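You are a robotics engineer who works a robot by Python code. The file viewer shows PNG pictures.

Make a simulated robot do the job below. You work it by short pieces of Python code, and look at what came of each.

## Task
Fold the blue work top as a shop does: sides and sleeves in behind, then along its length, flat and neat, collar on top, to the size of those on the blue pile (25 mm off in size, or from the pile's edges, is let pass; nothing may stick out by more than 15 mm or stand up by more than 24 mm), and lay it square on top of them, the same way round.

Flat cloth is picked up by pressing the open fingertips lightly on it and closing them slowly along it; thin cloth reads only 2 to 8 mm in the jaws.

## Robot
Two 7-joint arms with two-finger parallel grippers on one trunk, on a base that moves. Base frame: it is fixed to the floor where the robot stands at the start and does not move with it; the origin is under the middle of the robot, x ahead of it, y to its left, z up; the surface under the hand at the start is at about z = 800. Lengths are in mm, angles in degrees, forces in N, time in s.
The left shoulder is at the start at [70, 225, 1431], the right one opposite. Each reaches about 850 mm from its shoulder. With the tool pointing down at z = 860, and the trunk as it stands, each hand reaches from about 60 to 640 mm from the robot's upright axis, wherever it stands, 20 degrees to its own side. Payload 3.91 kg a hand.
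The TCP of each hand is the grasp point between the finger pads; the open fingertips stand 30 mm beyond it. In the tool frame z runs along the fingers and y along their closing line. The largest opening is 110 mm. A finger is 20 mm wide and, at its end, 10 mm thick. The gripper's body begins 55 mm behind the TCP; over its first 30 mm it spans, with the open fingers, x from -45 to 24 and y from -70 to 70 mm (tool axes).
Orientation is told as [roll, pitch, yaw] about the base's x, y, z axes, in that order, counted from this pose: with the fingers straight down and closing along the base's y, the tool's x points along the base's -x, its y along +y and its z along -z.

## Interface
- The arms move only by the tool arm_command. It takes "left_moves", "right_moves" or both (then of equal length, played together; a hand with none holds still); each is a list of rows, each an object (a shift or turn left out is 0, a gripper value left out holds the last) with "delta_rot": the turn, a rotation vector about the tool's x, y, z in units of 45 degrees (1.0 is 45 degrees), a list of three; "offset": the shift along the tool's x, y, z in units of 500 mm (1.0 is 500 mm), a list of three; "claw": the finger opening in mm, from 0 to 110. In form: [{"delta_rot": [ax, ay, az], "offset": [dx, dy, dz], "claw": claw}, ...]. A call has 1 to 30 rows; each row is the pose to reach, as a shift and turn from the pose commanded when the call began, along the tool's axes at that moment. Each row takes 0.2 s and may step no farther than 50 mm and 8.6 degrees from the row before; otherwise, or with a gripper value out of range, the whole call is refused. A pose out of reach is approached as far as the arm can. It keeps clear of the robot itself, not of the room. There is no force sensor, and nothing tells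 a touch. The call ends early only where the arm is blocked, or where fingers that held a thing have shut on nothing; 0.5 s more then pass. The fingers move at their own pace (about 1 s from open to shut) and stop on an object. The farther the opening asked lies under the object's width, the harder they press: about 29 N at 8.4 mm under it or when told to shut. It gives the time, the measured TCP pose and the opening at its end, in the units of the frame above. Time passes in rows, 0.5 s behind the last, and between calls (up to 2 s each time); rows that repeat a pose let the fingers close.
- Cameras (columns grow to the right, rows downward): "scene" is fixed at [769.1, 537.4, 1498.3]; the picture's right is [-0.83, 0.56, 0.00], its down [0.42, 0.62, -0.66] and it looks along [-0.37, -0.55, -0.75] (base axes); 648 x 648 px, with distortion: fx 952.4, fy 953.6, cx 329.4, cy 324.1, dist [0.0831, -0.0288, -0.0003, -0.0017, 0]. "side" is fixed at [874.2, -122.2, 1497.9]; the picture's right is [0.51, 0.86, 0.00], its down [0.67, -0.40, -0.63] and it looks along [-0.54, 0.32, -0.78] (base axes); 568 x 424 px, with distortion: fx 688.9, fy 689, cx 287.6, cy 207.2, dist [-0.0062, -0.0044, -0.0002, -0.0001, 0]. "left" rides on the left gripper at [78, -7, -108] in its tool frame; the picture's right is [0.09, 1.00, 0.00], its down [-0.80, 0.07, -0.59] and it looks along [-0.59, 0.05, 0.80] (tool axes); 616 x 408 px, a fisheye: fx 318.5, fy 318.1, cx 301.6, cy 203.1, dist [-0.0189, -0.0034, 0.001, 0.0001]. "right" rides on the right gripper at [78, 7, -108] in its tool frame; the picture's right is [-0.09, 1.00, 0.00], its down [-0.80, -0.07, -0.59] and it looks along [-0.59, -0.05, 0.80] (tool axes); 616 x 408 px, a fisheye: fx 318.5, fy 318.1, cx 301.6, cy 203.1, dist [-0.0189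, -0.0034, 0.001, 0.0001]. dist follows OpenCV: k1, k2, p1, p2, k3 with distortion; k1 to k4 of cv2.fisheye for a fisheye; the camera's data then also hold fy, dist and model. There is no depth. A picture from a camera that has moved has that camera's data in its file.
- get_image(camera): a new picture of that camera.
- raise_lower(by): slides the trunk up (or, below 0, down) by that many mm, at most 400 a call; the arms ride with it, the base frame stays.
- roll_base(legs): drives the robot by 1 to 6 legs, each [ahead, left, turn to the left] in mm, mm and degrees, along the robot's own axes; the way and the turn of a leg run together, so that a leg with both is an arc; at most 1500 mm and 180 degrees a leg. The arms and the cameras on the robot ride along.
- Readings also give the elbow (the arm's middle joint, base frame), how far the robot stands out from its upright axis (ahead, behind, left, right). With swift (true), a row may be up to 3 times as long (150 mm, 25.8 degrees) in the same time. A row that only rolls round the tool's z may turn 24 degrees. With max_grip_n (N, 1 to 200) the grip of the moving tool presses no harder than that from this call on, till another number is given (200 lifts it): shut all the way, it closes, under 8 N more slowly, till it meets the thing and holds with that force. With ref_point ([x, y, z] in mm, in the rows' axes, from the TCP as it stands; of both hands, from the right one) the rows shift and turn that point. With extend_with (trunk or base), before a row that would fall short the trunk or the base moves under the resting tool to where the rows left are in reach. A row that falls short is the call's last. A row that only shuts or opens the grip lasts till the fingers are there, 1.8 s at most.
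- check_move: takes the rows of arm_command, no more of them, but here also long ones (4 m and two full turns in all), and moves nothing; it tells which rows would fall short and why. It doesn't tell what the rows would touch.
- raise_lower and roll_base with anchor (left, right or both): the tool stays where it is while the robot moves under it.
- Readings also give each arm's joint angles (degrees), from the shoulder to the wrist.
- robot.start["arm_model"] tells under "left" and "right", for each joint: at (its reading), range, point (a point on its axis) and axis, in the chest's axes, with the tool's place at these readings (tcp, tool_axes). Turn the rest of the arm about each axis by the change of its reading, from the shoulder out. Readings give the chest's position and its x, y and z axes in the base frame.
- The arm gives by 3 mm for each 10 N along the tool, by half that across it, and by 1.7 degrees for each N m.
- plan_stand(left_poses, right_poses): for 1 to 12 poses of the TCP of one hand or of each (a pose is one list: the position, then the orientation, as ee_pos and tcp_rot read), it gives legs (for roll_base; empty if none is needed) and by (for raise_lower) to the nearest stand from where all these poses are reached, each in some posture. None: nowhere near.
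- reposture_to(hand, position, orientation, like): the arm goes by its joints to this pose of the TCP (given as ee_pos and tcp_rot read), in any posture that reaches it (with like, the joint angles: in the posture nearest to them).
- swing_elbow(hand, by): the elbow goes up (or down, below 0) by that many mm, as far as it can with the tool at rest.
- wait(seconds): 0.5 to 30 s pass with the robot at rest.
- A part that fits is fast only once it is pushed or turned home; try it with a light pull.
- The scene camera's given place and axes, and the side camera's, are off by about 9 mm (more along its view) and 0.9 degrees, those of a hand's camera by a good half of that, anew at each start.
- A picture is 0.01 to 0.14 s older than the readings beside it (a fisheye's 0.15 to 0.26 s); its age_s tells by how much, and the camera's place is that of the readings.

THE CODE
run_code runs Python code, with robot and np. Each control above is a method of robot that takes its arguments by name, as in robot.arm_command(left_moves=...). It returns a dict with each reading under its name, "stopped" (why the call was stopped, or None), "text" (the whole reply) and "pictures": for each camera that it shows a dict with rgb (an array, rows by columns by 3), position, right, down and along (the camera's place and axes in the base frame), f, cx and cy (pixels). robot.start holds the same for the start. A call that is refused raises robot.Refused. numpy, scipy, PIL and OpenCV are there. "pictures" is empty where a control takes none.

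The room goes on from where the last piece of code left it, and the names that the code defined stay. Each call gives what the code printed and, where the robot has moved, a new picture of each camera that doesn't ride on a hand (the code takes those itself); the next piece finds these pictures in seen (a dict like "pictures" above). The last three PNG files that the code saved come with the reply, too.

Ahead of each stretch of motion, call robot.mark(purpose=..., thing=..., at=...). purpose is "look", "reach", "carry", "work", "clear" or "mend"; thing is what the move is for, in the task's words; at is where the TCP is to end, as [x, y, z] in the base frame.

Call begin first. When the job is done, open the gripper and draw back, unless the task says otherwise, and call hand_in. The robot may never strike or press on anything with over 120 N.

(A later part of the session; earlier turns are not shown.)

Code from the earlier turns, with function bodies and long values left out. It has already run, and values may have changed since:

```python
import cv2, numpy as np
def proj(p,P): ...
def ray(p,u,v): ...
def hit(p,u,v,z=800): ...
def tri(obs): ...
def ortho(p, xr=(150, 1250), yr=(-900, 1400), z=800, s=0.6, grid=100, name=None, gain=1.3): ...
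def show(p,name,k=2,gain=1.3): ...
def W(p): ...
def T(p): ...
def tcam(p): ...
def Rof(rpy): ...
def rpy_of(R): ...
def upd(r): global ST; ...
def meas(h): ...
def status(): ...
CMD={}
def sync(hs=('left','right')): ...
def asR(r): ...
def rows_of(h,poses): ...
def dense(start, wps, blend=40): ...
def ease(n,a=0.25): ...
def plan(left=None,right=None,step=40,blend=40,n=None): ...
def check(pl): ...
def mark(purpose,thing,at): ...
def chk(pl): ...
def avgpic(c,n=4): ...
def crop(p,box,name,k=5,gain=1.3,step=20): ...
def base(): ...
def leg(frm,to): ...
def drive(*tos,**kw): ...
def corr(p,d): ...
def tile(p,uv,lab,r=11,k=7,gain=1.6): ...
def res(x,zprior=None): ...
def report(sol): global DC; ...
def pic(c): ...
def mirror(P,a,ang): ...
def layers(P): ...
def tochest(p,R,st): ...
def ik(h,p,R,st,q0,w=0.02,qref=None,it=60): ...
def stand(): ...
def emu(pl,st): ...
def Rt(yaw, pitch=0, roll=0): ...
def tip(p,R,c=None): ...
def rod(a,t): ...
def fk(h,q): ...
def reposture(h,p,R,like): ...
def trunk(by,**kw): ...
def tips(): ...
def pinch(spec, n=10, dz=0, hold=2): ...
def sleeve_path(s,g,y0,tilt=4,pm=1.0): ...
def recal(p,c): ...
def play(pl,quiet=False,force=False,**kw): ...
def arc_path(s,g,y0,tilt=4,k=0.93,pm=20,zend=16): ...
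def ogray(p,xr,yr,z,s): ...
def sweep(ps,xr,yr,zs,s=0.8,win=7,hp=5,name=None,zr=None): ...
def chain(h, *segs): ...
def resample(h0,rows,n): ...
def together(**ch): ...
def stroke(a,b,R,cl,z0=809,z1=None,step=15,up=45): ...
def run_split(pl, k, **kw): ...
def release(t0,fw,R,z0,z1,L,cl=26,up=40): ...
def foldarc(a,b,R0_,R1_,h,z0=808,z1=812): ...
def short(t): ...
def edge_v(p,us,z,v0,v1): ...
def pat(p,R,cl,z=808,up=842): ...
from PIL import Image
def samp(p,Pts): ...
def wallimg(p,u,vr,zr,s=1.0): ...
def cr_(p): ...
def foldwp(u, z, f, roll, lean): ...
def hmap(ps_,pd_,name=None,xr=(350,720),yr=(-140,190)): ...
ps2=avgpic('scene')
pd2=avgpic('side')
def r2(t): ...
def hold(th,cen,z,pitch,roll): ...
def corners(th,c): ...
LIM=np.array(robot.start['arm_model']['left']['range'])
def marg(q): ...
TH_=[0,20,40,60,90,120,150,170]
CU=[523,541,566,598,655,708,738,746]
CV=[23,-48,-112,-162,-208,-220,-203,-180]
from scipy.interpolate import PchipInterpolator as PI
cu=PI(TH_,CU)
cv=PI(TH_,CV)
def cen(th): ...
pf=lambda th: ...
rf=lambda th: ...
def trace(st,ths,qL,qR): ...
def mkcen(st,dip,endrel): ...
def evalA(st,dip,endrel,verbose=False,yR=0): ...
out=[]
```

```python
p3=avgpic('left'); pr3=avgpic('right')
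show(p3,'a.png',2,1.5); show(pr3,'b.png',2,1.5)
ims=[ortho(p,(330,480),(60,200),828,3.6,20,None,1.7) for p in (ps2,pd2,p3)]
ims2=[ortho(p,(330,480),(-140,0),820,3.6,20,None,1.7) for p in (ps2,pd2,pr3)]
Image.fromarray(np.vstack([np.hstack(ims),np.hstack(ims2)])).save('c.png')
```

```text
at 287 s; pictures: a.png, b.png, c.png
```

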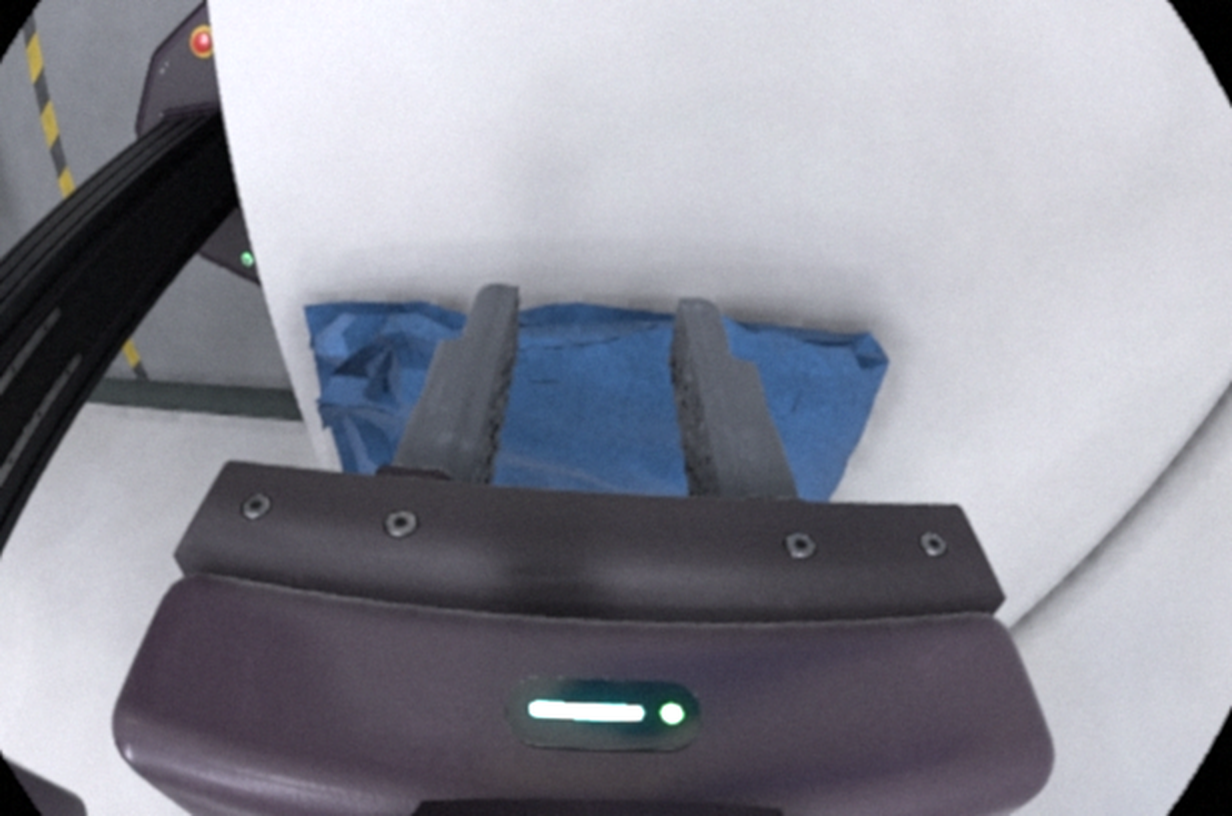

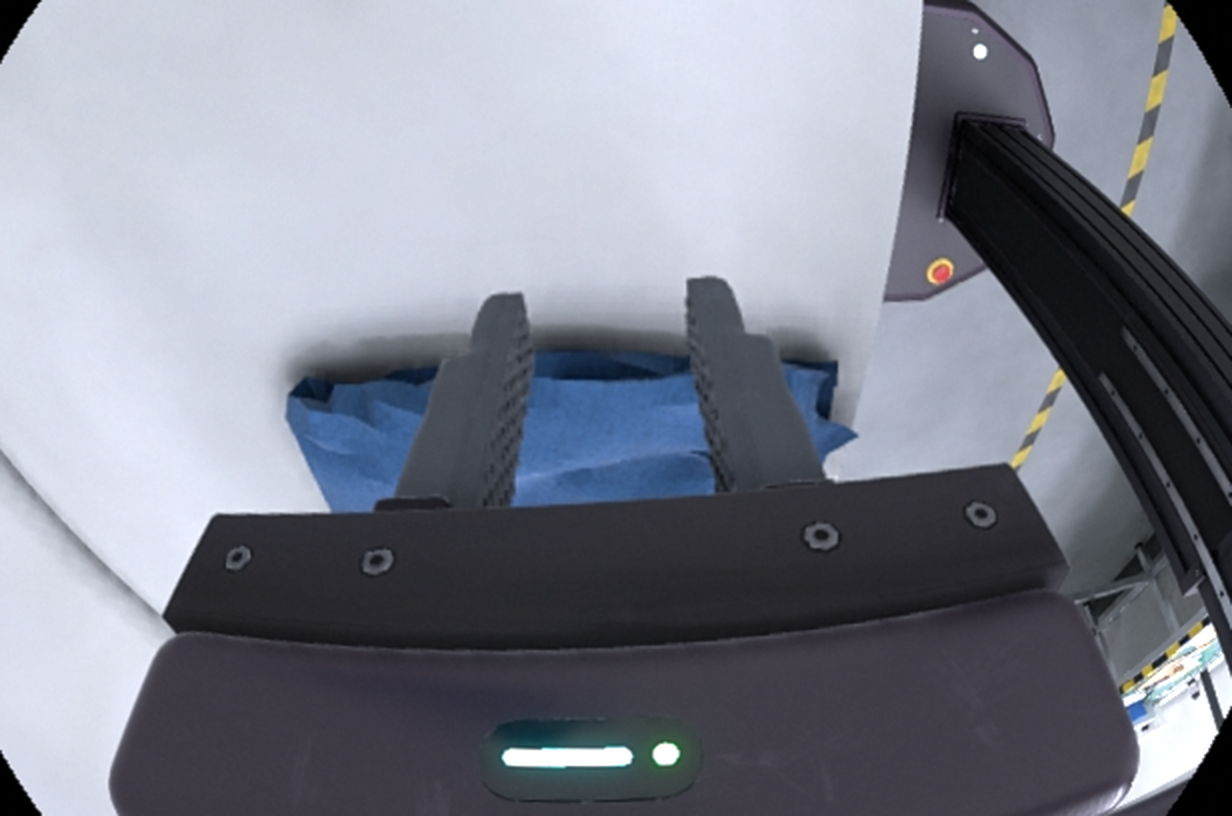

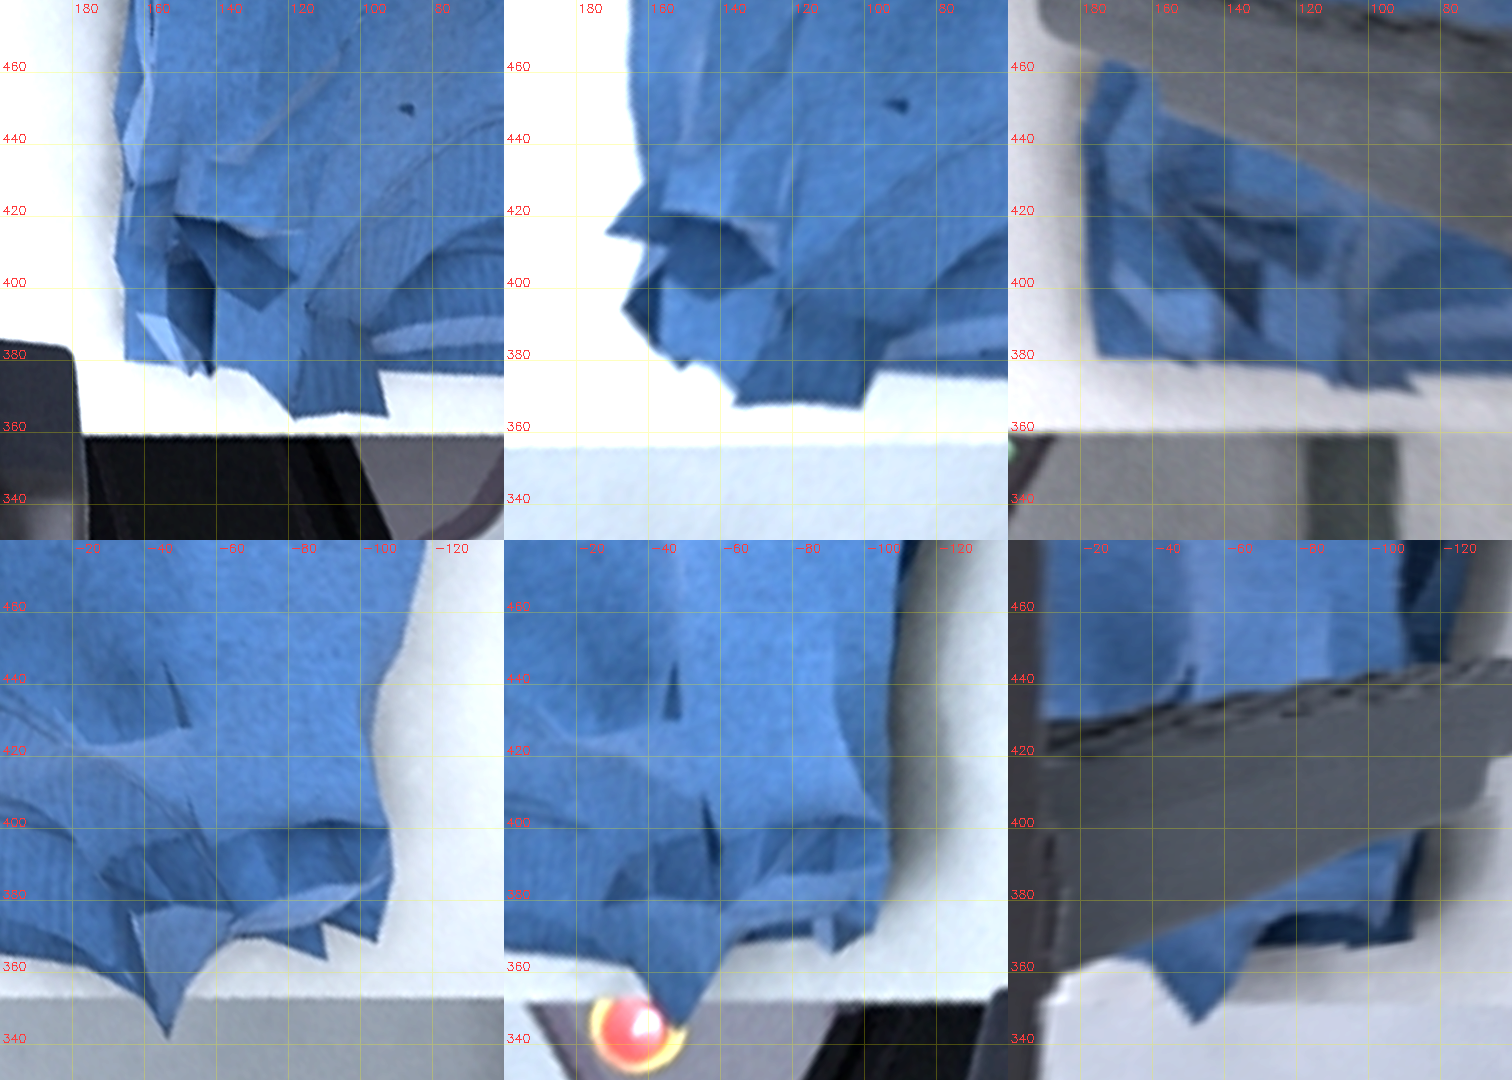

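```python
mark('reach','right edge of the folded blue work top',(645,-99,900))
drive((185,50,-20)); sync(['left','right'])
RLg=Rt(-180,0,-11); RRg=Rt(0,0,9)
pl=plan(left=[tip((680,0,915),Rt(-145,-4,-5),54),tip((645,-98,868),RLg,56)],right=[tip((450,-210,905),Rt(35,-4,4),54),tip((402,-82,862),RRg,56)],step=32,blend=40)
print(chk(pl))
play(pl); tips()
p3=avgpic('left'); pr3=avgpic('right')
show(p3,'a.png',2,1.5); show(pr3,'b.png',2,1.5)
ims=[ortho(p3,(580,720),(-170,-30),z,3.6,20,None,1.7) for z in (810,835)]
ims2=[ortho(pr3,(330,470),(-150,-10),z,3.6,20,None,1.7) for z in (806,822)]
Image.fromarray(np.vstack([np.hstack(ims),np.hstack(ims2)])).save('c.png')
```

```text
left [708.8 100.5 958.7] [   0.    -8.2 -109.7] grip 39.5 q [110.9, 50.4, -123.4, 104.8, -63.5, 13.2, 53.3] elbow [ 582.  377. 1315.]
right [ 506.1 -345.1  958.5] [-0.1 -8.1 70.1] grip 38.1 q [112.3, 61.0, -123.5, 112.8, -66.8, 9.5, 50.3] elbow [ 231. -479. 1303.]
t 288.6 base [182.8  45.9] -19.8 chest z 1252.6 stopped None
every row is in reach
left [ 644.4 -103.1  897.8] [ -11.2    0.2 -179.7] grip 55.5 q [102.6, -5.5, -128.8, 75.7, -65.2, 23.4, 9.5] elbow [ 585.   95. 1306.]
right [400.6 -86.4 892. ] [ 8.9 -0.2  0.1] grip 56.8 q [89.3, 28.0, -114.1, 133.2, -63.0, -16.0, 170.3] elbow [ 388. -398. 1242.]
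t 293.2 base [182.8  46. ] -19.8 chest z 1252.7 stopped None
left tip [644.4 -97.3 868.4] cmd err [-0.6  0.6  0.4] grip 55.5
right tip [400.7 -81.8 862.4] cmd err [-1.4  0.3  0.4] grip 56.8
at 293 s; pictures: scene, side, a.png, b.png, c.png
```

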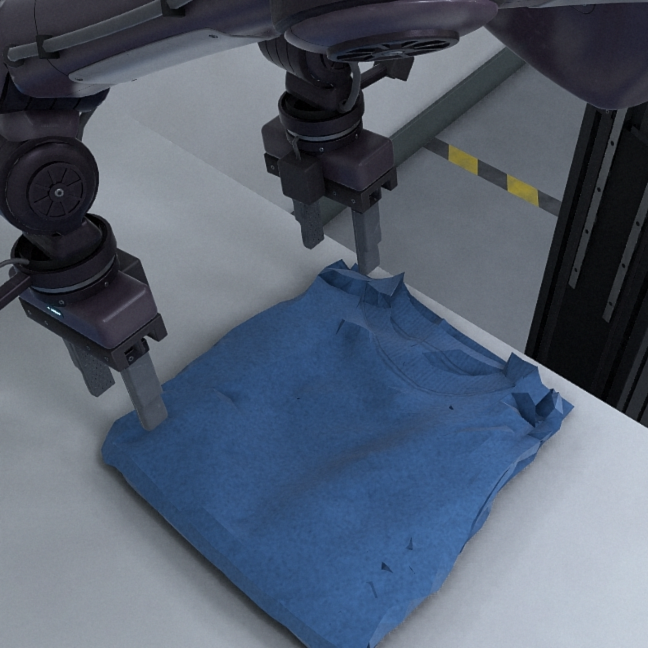

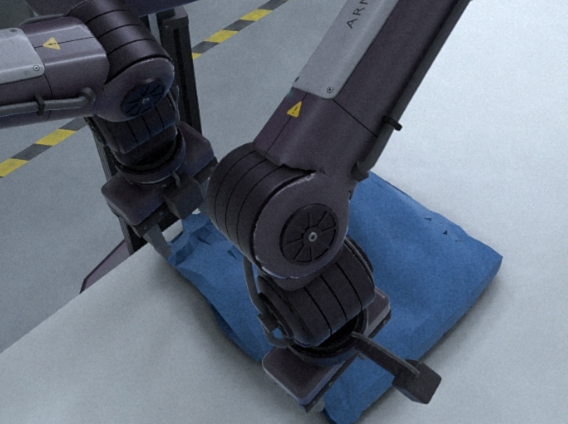

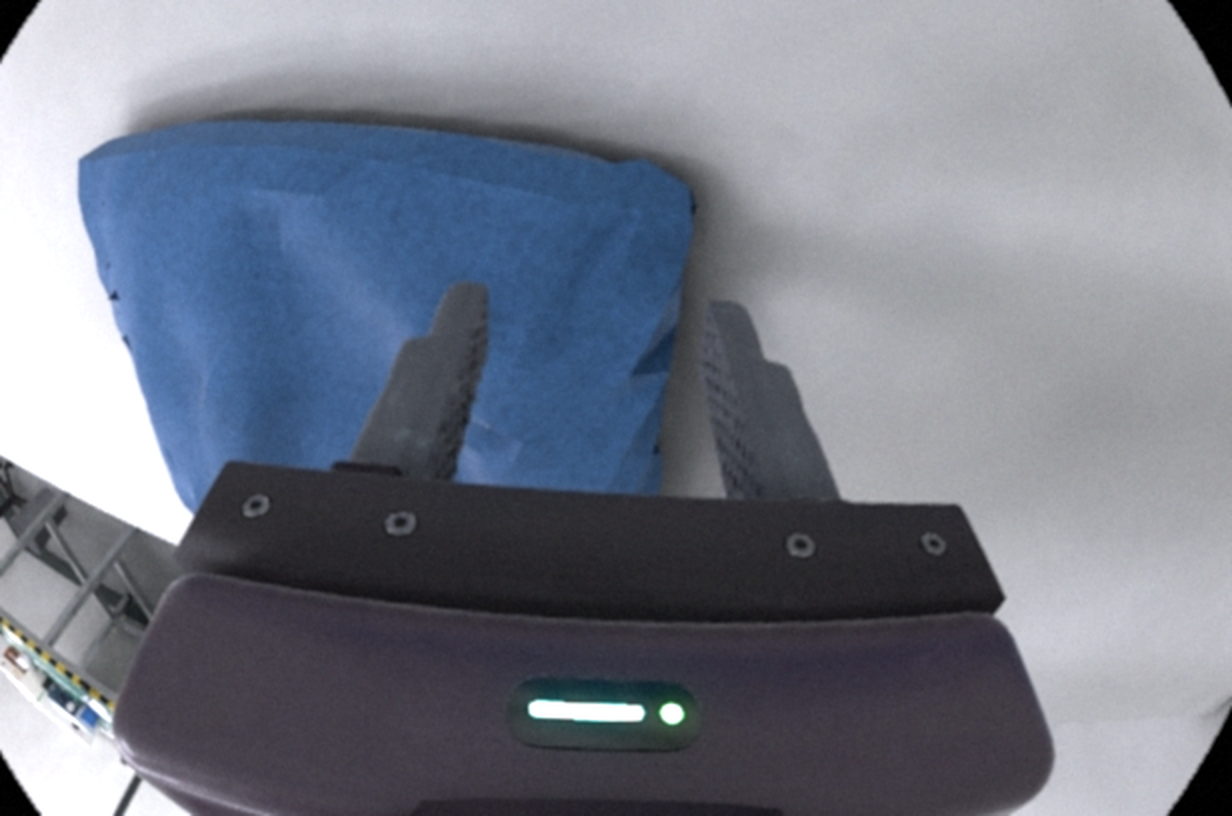

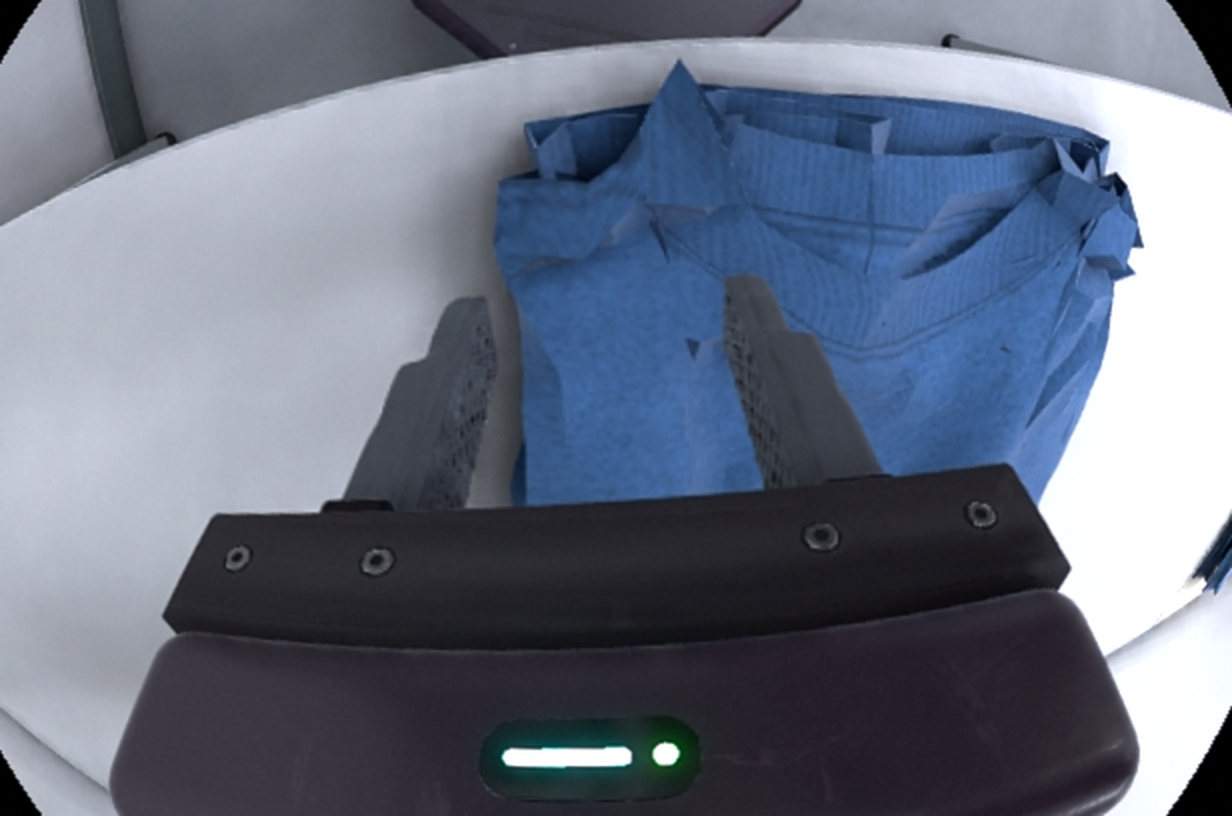

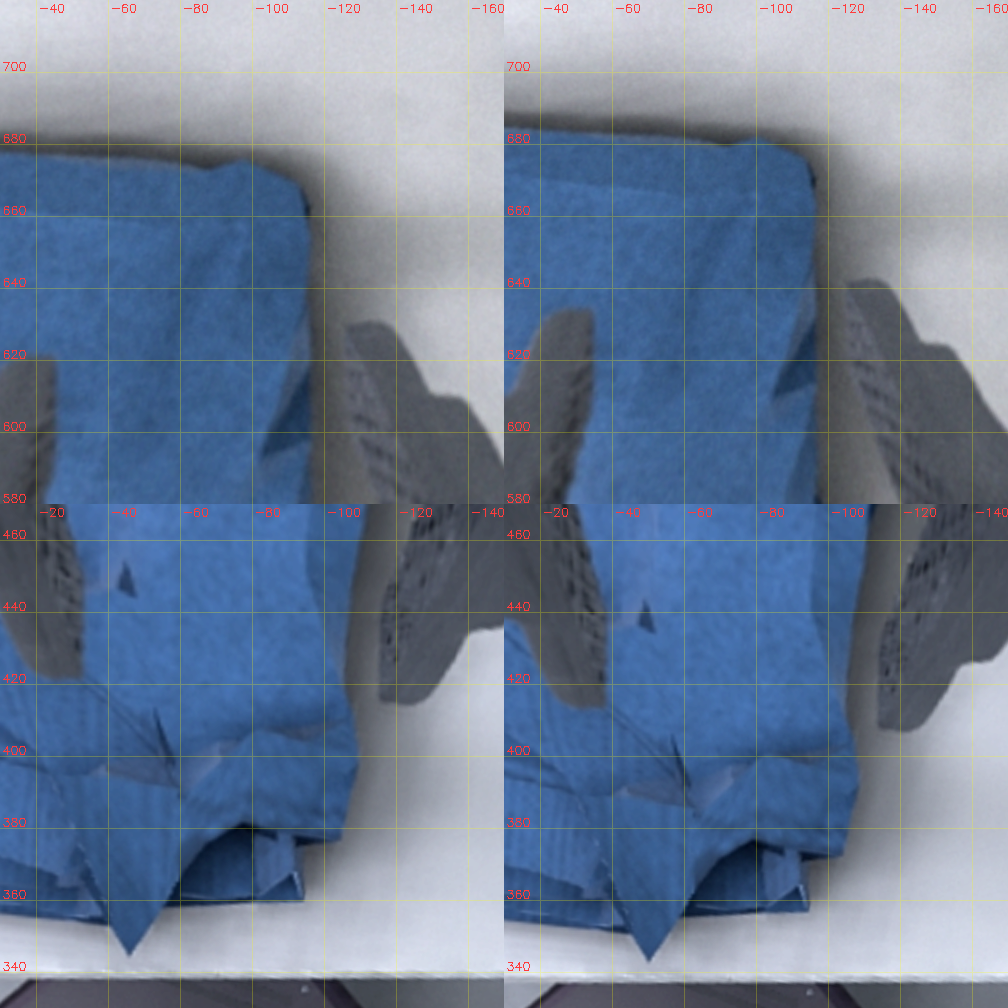

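```python
print('left leg foot',hit(pr3,474,20,0),hit(pr3,474,20,20),' right',hit(pr3,84,68,0))
RLg=Rt(-180,0,-15); RRg=Rt(4,0,9)
mark('reach','right edge of the folded blue work top',(642,-78,840))
pl=plan(left=[tip((642,-95,845),RLg,60),tip((642,-95,807.5),RLg,60)],right=[tip((408,-81,840),RRg,63),tip((408,-81,804),RRg,63)],step=12,blend=8)
print(chk(pl))
play(pl); tips()
pB=avgpic('left'); prB=avgpic('right')
def cr2(p): return np.clip(p['rgb'][0:240,150:470].astype(float)*1.6,0,255).astype(np.uint8)
Image.fromarray(np.hstack([cr2(pB),cr2(prB)])).resize((1600,600),Image.LANCZOS).save('a.png')
```

```text
left leg foot [379.33109894 694.15790948   0.        ] [378.24073886 678.30307151  20.        ]  right [ 3.78482934e+02 -6.67281114e+02 -1.13686838e-13]
every row is in reach
left [ 641.4 -102.8  839.5] [-15.2  -0.  179.9] grip 59.4 q [91.8, -11.1, -131.2, 63.1, -68.4, 20.8, 4.2] elbow [ 575.   68. 1251.]
right [407. -86. 836.] [ 8.9 -0.1  3.9] grip 62.7 q [82.3, 26.3, -119.3, 124.2, -56.7, -20.8, 157.6] elbow [ 391. -391. 1208.]
t 294.9 base [182.8  46. ] -19.8 chest z 1254.6 stopped None
left tip [641.5 -95.  810.5] cmd err [-0.6 -0.1  3. ] grip 59.4
right tip [406.8 -81.3 806.4] cmd err [-1.3 -0.3  2.4] grip 62.7
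at 295 s; pictures: scene, side, a.png
```

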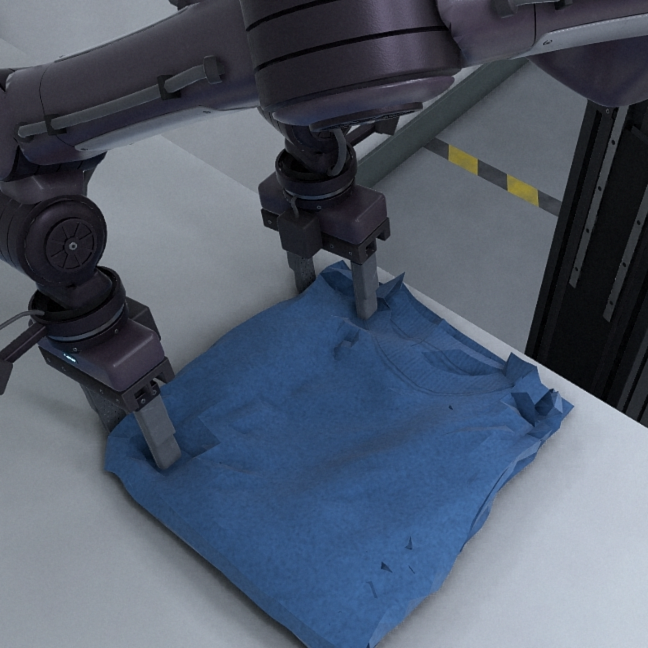

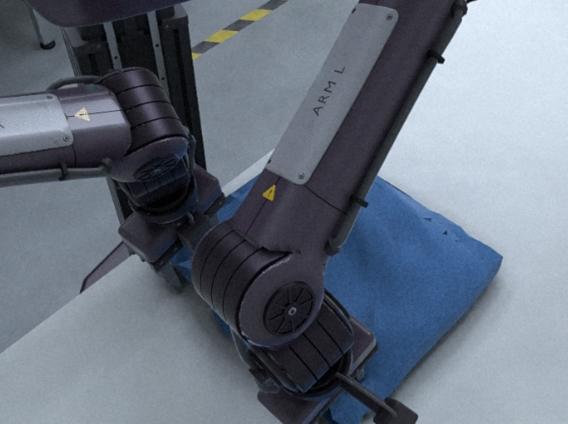

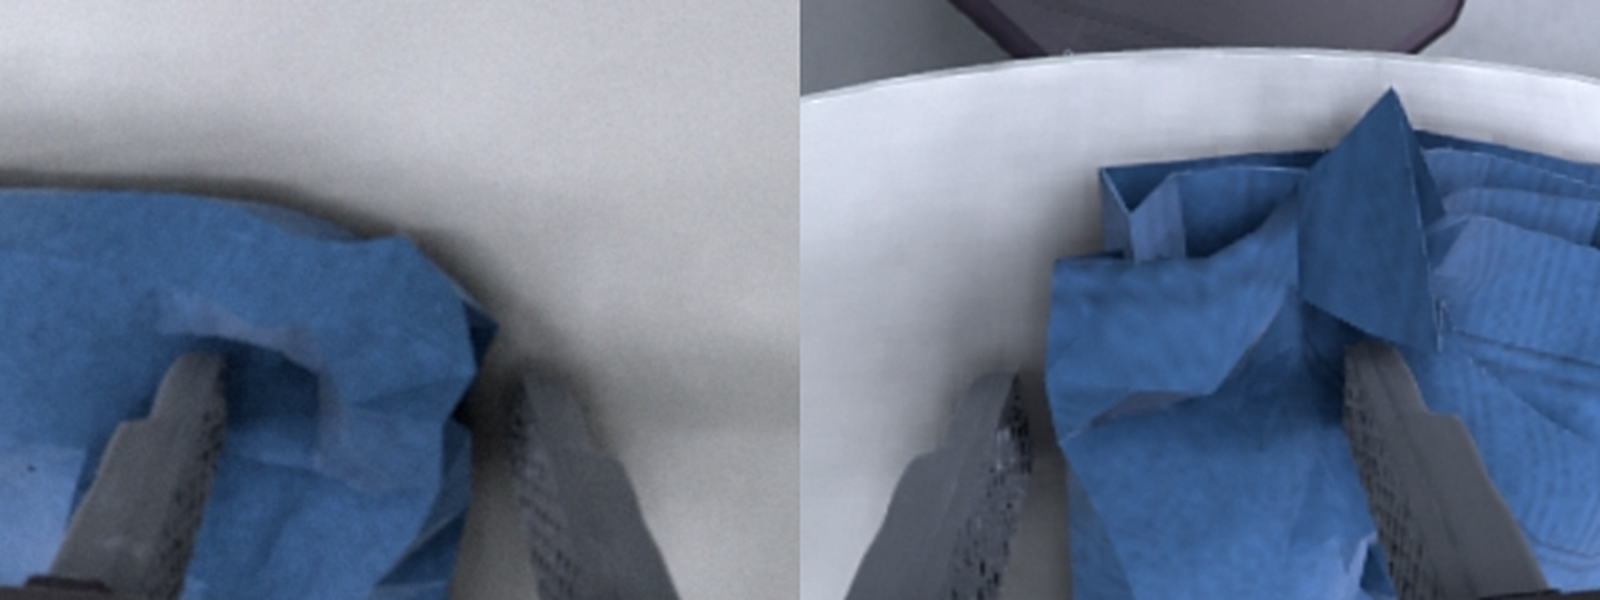

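```python
import inspect
status(); tips()
print(stand())
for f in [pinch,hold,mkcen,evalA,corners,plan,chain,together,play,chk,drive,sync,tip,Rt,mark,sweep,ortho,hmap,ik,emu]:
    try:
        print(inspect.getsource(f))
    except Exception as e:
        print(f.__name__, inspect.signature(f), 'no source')
```

```text
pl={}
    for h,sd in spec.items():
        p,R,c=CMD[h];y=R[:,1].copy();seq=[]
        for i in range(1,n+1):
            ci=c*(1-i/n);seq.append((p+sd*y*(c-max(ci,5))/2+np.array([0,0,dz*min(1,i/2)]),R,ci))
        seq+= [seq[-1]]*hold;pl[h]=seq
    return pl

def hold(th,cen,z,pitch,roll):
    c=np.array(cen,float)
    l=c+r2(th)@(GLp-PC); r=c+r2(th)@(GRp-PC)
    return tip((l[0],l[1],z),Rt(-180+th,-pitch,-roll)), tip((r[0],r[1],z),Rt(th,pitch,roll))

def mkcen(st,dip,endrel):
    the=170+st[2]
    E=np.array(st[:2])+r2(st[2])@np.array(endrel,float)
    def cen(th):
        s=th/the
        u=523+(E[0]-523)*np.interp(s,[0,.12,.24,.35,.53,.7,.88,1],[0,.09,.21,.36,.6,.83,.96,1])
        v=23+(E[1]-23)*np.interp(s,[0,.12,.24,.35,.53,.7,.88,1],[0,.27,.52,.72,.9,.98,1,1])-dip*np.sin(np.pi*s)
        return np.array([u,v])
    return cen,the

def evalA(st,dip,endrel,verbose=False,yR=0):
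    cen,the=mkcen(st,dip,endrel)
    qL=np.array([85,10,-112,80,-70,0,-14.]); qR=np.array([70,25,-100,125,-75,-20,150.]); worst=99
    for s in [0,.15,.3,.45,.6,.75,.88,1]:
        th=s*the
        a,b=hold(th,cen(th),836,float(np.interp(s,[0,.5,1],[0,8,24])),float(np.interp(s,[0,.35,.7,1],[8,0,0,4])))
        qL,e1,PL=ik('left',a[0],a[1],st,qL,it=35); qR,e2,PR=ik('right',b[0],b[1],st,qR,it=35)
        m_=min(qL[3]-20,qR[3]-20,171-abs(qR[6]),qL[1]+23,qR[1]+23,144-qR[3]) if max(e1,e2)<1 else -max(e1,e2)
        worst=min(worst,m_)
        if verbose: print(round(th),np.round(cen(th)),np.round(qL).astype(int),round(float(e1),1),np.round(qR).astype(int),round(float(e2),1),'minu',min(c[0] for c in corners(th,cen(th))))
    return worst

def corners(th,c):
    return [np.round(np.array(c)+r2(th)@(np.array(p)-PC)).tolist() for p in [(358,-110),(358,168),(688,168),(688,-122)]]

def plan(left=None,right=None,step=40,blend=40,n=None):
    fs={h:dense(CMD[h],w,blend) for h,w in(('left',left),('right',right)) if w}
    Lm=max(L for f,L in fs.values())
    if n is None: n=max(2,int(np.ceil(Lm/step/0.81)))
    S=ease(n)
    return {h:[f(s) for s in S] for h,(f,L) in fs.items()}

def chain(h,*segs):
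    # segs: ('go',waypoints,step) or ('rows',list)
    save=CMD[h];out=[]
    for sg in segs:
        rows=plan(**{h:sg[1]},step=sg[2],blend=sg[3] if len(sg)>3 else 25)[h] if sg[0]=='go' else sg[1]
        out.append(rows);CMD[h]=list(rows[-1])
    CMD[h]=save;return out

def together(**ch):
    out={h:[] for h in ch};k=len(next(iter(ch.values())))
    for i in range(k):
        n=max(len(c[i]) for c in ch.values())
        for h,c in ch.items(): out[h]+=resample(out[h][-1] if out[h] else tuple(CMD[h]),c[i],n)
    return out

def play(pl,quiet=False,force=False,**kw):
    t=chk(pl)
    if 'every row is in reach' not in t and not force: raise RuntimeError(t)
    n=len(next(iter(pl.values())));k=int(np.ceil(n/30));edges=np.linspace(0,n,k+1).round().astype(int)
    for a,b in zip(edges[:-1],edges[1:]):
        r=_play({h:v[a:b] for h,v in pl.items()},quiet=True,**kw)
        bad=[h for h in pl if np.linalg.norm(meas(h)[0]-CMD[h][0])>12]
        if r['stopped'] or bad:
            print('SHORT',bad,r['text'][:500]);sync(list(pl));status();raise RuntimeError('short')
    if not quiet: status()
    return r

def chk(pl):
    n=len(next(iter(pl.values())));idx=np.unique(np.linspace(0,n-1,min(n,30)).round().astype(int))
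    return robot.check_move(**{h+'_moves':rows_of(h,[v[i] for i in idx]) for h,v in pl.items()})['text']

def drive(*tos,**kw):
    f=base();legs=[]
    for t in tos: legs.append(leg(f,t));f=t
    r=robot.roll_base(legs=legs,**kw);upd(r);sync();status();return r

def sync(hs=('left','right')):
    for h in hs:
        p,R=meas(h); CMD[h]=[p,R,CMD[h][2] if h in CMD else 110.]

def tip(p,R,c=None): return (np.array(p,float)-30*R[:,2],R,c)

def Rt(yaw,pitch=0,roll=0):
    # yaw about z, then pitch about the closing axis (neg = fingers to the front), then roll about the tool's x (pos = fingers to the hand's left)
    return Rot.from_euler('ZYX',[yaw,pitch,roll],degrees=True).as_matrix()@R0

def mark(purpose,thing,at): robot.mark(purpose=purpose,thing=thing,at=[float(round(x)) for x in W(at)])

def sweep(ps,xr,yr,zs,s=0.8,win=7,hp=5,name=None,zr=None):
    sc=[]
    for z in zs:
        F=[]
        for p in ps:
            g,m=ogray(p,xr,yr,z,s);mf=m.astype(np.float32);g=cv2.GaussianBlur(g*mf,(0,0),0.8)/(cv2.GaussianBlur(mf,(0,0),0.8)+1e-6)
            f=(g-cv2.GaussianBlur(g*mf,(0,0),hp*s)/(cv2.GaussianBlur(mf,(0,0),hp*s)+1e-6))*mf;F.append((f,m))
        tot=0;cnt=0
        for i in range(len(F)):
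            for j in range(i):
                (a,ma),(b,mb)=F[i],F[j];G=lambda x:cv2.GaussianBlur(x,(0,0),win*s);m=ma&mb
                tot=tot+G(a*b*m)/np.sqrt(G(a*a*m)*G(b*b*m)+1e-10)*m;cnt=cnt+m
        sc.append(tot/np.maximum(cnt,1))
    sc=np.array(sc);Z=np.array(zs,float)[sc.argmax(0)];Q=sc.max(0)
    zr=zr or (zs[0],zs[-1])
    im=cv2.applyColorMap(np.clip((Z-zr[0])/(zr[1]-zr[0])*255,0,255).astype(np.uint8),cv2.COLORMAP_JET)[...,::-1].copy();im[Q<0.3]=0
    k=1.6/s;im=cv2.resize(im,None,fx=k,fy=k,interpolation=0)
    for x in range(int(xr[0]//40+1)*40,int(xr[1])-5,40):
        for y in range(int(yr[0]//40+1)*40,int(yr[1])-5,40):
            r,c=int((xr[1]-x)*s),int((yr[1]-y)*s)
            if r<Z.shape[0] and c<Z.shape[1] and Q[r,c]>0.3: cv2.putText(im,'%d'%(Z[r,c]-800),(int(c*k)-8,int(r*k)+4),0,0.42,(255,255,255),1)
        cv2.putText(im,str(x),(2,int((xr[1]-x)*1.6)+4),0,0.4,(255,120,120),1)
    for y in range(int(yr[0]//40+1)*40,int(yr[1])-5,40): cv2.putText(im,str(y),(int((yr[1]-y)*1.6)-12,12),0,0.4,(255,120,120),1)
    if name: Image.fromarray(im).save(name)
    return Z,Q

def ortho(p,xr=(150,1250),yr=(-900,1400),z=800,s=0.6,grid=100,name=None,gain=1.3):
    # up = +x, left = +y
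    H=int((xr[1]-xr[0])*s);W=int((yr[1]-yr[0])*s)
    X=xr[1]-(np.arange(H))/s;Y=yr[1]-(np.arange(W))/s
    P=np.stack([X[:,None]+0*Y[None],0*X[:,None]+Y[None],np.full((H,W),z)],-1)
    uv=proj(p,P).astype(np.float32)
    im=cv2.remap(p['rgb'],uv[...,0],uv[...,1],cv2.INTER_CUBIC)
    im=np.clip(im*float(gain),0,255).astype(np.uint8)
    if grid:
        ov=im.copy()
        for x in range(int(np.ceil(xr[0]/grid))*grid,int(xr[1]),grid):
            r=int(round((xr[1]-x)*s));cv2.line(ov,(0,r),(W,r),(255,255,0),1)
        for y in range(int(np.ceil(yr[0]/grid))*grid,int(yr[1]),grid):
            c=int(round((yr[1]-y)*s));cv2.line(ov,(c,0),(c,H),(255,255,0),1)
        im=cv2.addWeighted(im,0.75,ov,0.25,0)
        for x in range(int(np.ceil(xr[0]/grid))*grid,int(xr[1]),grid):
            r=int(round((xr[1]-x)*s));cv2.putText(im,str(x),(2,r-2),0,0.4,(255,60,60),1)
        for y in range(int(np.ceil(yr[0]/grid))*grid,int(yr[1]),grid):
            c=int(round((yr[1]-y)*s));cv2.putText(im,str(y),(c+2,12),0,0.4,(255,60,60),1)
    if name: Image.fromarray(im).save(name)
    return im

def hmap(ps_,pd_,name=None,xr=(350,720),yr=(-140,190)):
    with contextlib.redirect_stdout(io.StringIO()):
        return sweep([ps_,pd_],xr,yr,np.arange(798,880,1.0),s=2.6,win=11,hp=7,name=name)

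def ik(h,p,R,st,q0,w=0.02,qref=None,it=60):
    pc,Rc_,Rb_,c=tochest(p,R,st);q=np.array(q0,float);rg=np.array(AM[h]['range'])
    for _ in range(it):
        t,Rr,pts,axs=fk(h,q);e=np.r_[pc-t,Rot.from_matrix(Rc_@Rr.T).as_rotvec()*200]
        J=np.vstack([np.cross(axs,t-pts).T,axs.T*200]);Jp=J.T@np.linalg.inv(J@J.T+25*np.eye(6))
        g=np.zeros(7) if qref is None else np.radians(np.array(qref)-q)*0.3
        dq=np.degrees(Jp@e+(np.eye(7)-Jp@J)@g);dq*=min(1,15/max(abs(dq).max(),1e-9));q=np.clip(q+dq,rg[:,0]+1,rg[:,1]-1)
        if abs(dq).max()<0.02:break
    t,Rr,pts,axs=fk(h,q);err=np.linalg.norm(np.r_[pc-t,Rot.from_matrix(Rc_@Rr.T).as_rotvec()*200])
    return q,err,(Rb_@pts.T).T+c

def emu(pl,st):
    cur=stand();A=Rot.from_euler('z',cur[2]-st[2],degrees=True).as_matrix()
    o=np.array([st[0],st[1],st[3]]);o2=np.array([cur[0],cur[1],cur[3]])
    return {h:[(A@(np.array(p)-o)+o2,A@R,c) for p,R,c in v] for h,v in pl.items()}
at 295 s; pictures: none, as the robot has not moved
```

```python
status(); tips()
print(stand())
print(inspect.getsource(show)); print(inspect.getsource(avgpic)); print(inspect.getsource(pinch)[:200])
pl_=avgpic('left');pr_=avgpic('right');ps_=avgpic('scene')
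show(pl_,'l.png',1.6);show(pr_,'r.png',1.6);show(ps_,'s.png',1.5)
```

```text
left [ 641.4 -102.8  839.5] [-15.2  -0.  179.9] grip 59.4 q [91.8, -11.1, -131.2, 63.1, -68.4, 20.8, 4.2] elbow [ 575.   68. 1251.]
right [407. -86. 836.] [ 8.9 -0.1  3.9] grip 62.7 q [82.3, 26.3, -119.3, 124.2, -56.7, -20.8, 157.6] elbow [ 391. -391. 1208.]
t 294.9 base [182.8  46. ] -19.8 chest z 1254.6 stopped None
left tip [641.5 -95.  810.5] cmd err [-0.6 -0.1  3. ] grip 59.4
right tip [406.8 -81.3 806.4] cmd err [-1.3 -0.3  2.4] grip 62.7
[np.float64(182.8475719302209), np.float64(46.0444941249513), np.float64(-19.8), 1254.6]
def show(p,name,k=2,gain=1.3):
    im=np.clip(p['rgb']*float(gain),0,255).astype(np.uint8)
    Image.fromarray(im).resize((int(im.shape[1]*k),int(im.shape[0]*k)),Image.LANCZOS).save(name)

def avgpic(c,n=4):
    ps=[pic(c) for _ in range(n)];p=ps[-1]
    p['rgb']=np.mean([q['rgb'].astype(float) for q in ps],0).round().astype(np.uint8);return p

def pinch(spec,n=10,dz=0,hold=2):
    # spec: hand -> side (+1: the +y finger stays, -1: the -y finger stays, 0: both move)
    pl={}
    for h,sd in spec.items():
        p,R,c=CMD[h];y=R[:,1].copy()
at 295 s; pictures: l.png, r.png, s.png
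```

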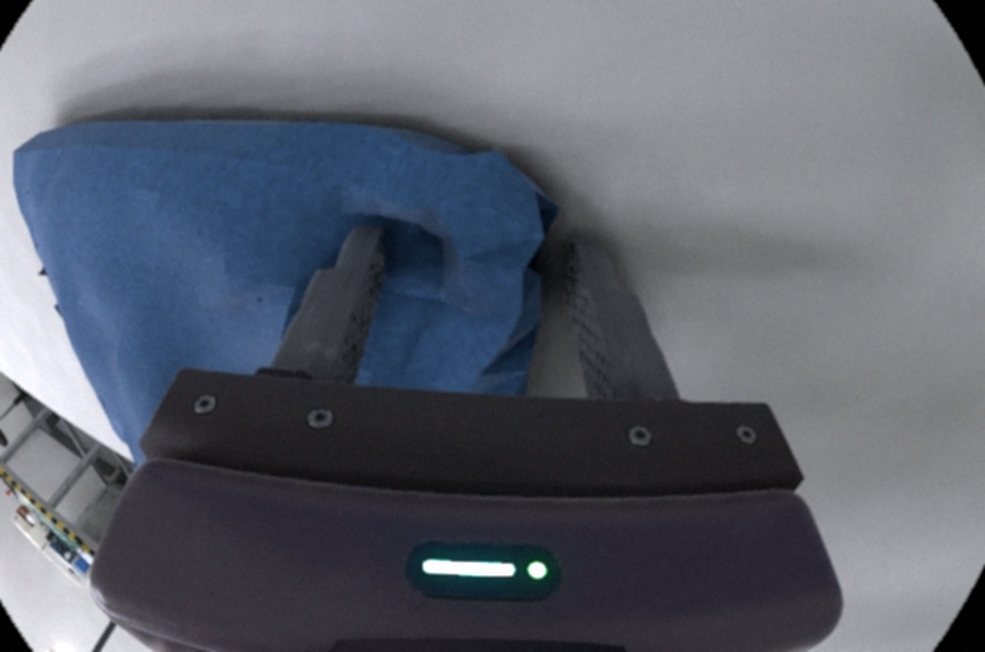

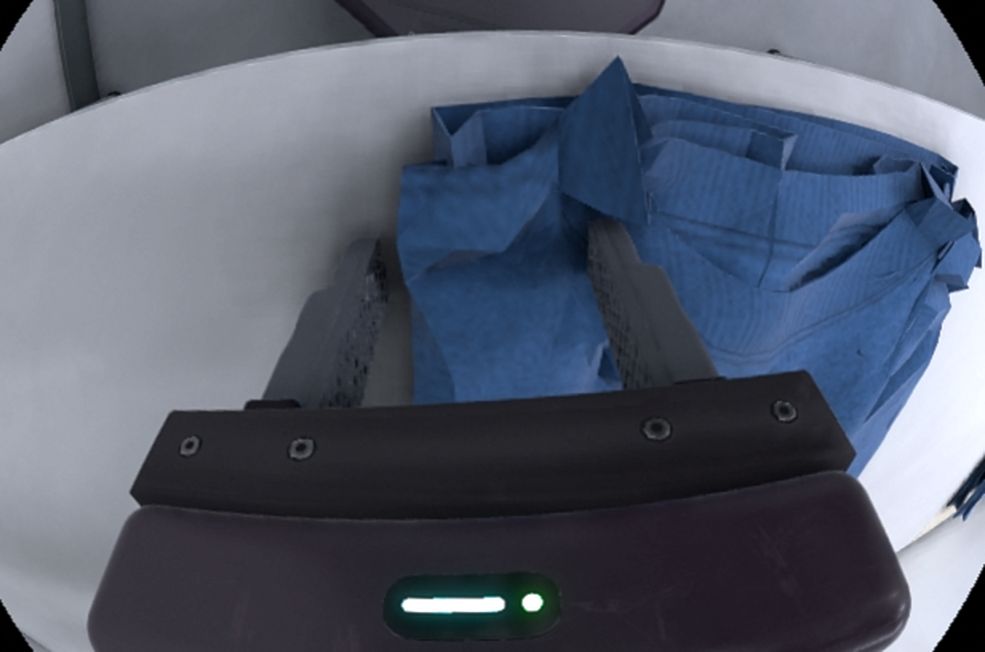

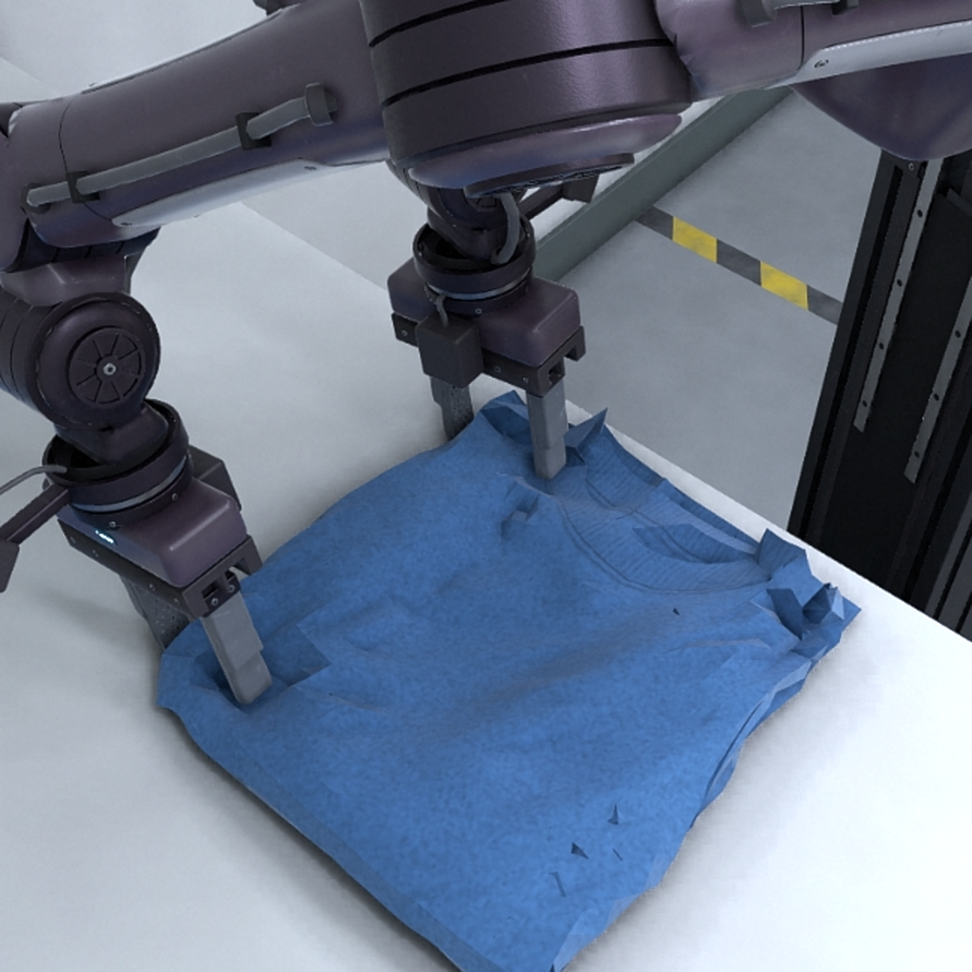

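```python
def scoop(h,sd,yaw,r0,r1,c1,n,dz):
    p,R,c=CMD[h]
    inner=p+30*R[:,2]+sd*R[:,1]*c/2
    seq=[]
    for i in range(1,n+1):
        s=i/n;ci=c+(c1-c)*s;Ri=Rt(yaw,0,r0+(r1-r0)*s)
        pi=inner+np.array([0,0,dz*min(1,2*s)])-sd*Ri[:,1]*max(ci,10)/2-30*Ri[:,2]
        seq.append((pi,Ri,ci))
    return seq
pl={'left':scoop('left',-1,-180,-15,-19,32,6,-3),'right':scoop('right',1,4,9,12,34,6,-2)}
for h,sd in(('left',-1),('right',1)):
    for p,R,c in pl[h]: print(h,np.round(p+30*R[:,2]+sd*R[:,1]*c/2,1),np.round(p+30*R[:,2]-sd*R[:,1]*(c/2),1),round(c,1))
print(chk(pl))
```

```text
left [642.  -66.  814.3] [ 642.  -119.3  799.3] 55.3
left [642.  -66.  813.3] [ 642.  -114.6  799. ] 50.7
left [642.  -66.  812.3] [ 642.  -110.   798.8] 46.0
left [642.  -66.  812.3] [ 642.  -105.4  799.7] 41.3
left [642.  -66.  812.3] [ 642.  -100.8  800.7] 36.7
left [642.  -66.  812.3] [642.  -96.3 801.8] 32.0
right [405.8 -50.  808.3] [ 409.8 -107.2  798.7] 58.2
right [405.8 -50.  807.6] [ 409.5 -102.4  798.3] 53.3
right [405.8 -50.  806.9] [409.2 -97.5 798.1] 48.5
right [405.8 -50.  806.9] [408.8 -92.7 798.6] 43.7
right [405.8 -50.  806.9] [408.5 -87.9 799.2] 38.8
right [405.8 -50.  806.9] [408.1 -83.1 799.9] 34.0
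every row is in reach
at 295 s; pictures: scene, side
```

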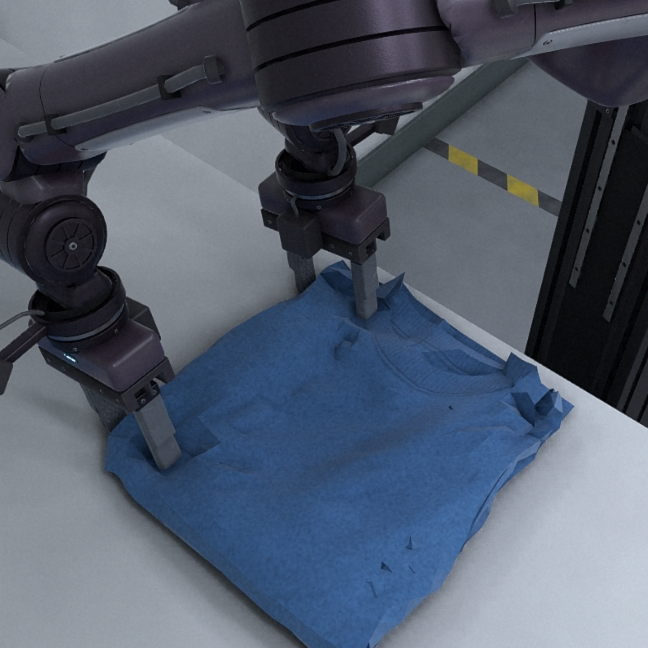

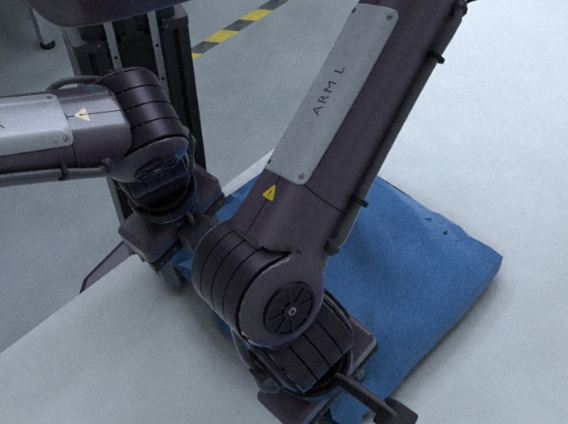

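```python
pl={'left':scoop('left',-1,-180,-15,-19,32,6,-2.5),'right':scoop('right',1,4,9,12,34,6,-1.0)}
mark('reach','blue work top (side edge of the folded top)',pl['left'][-1][0])
play(pl,quiet=True); tips()
pl_=avgpic('left');pr_=avgpic('right')
show(pl_,'l.png',1.6);show(pr_,'r.png',1.6)
```

```text
left tip [641.6 -83.2 810.4] cmd err [-0.3 -2.   2.9] grip 31.4
right tip [405.8 -68.8 805.4] cmd err [-1.3 -2.1  1.1] grip 34.2
at 297 s; pictures: scene, side, l.png, r.png
```

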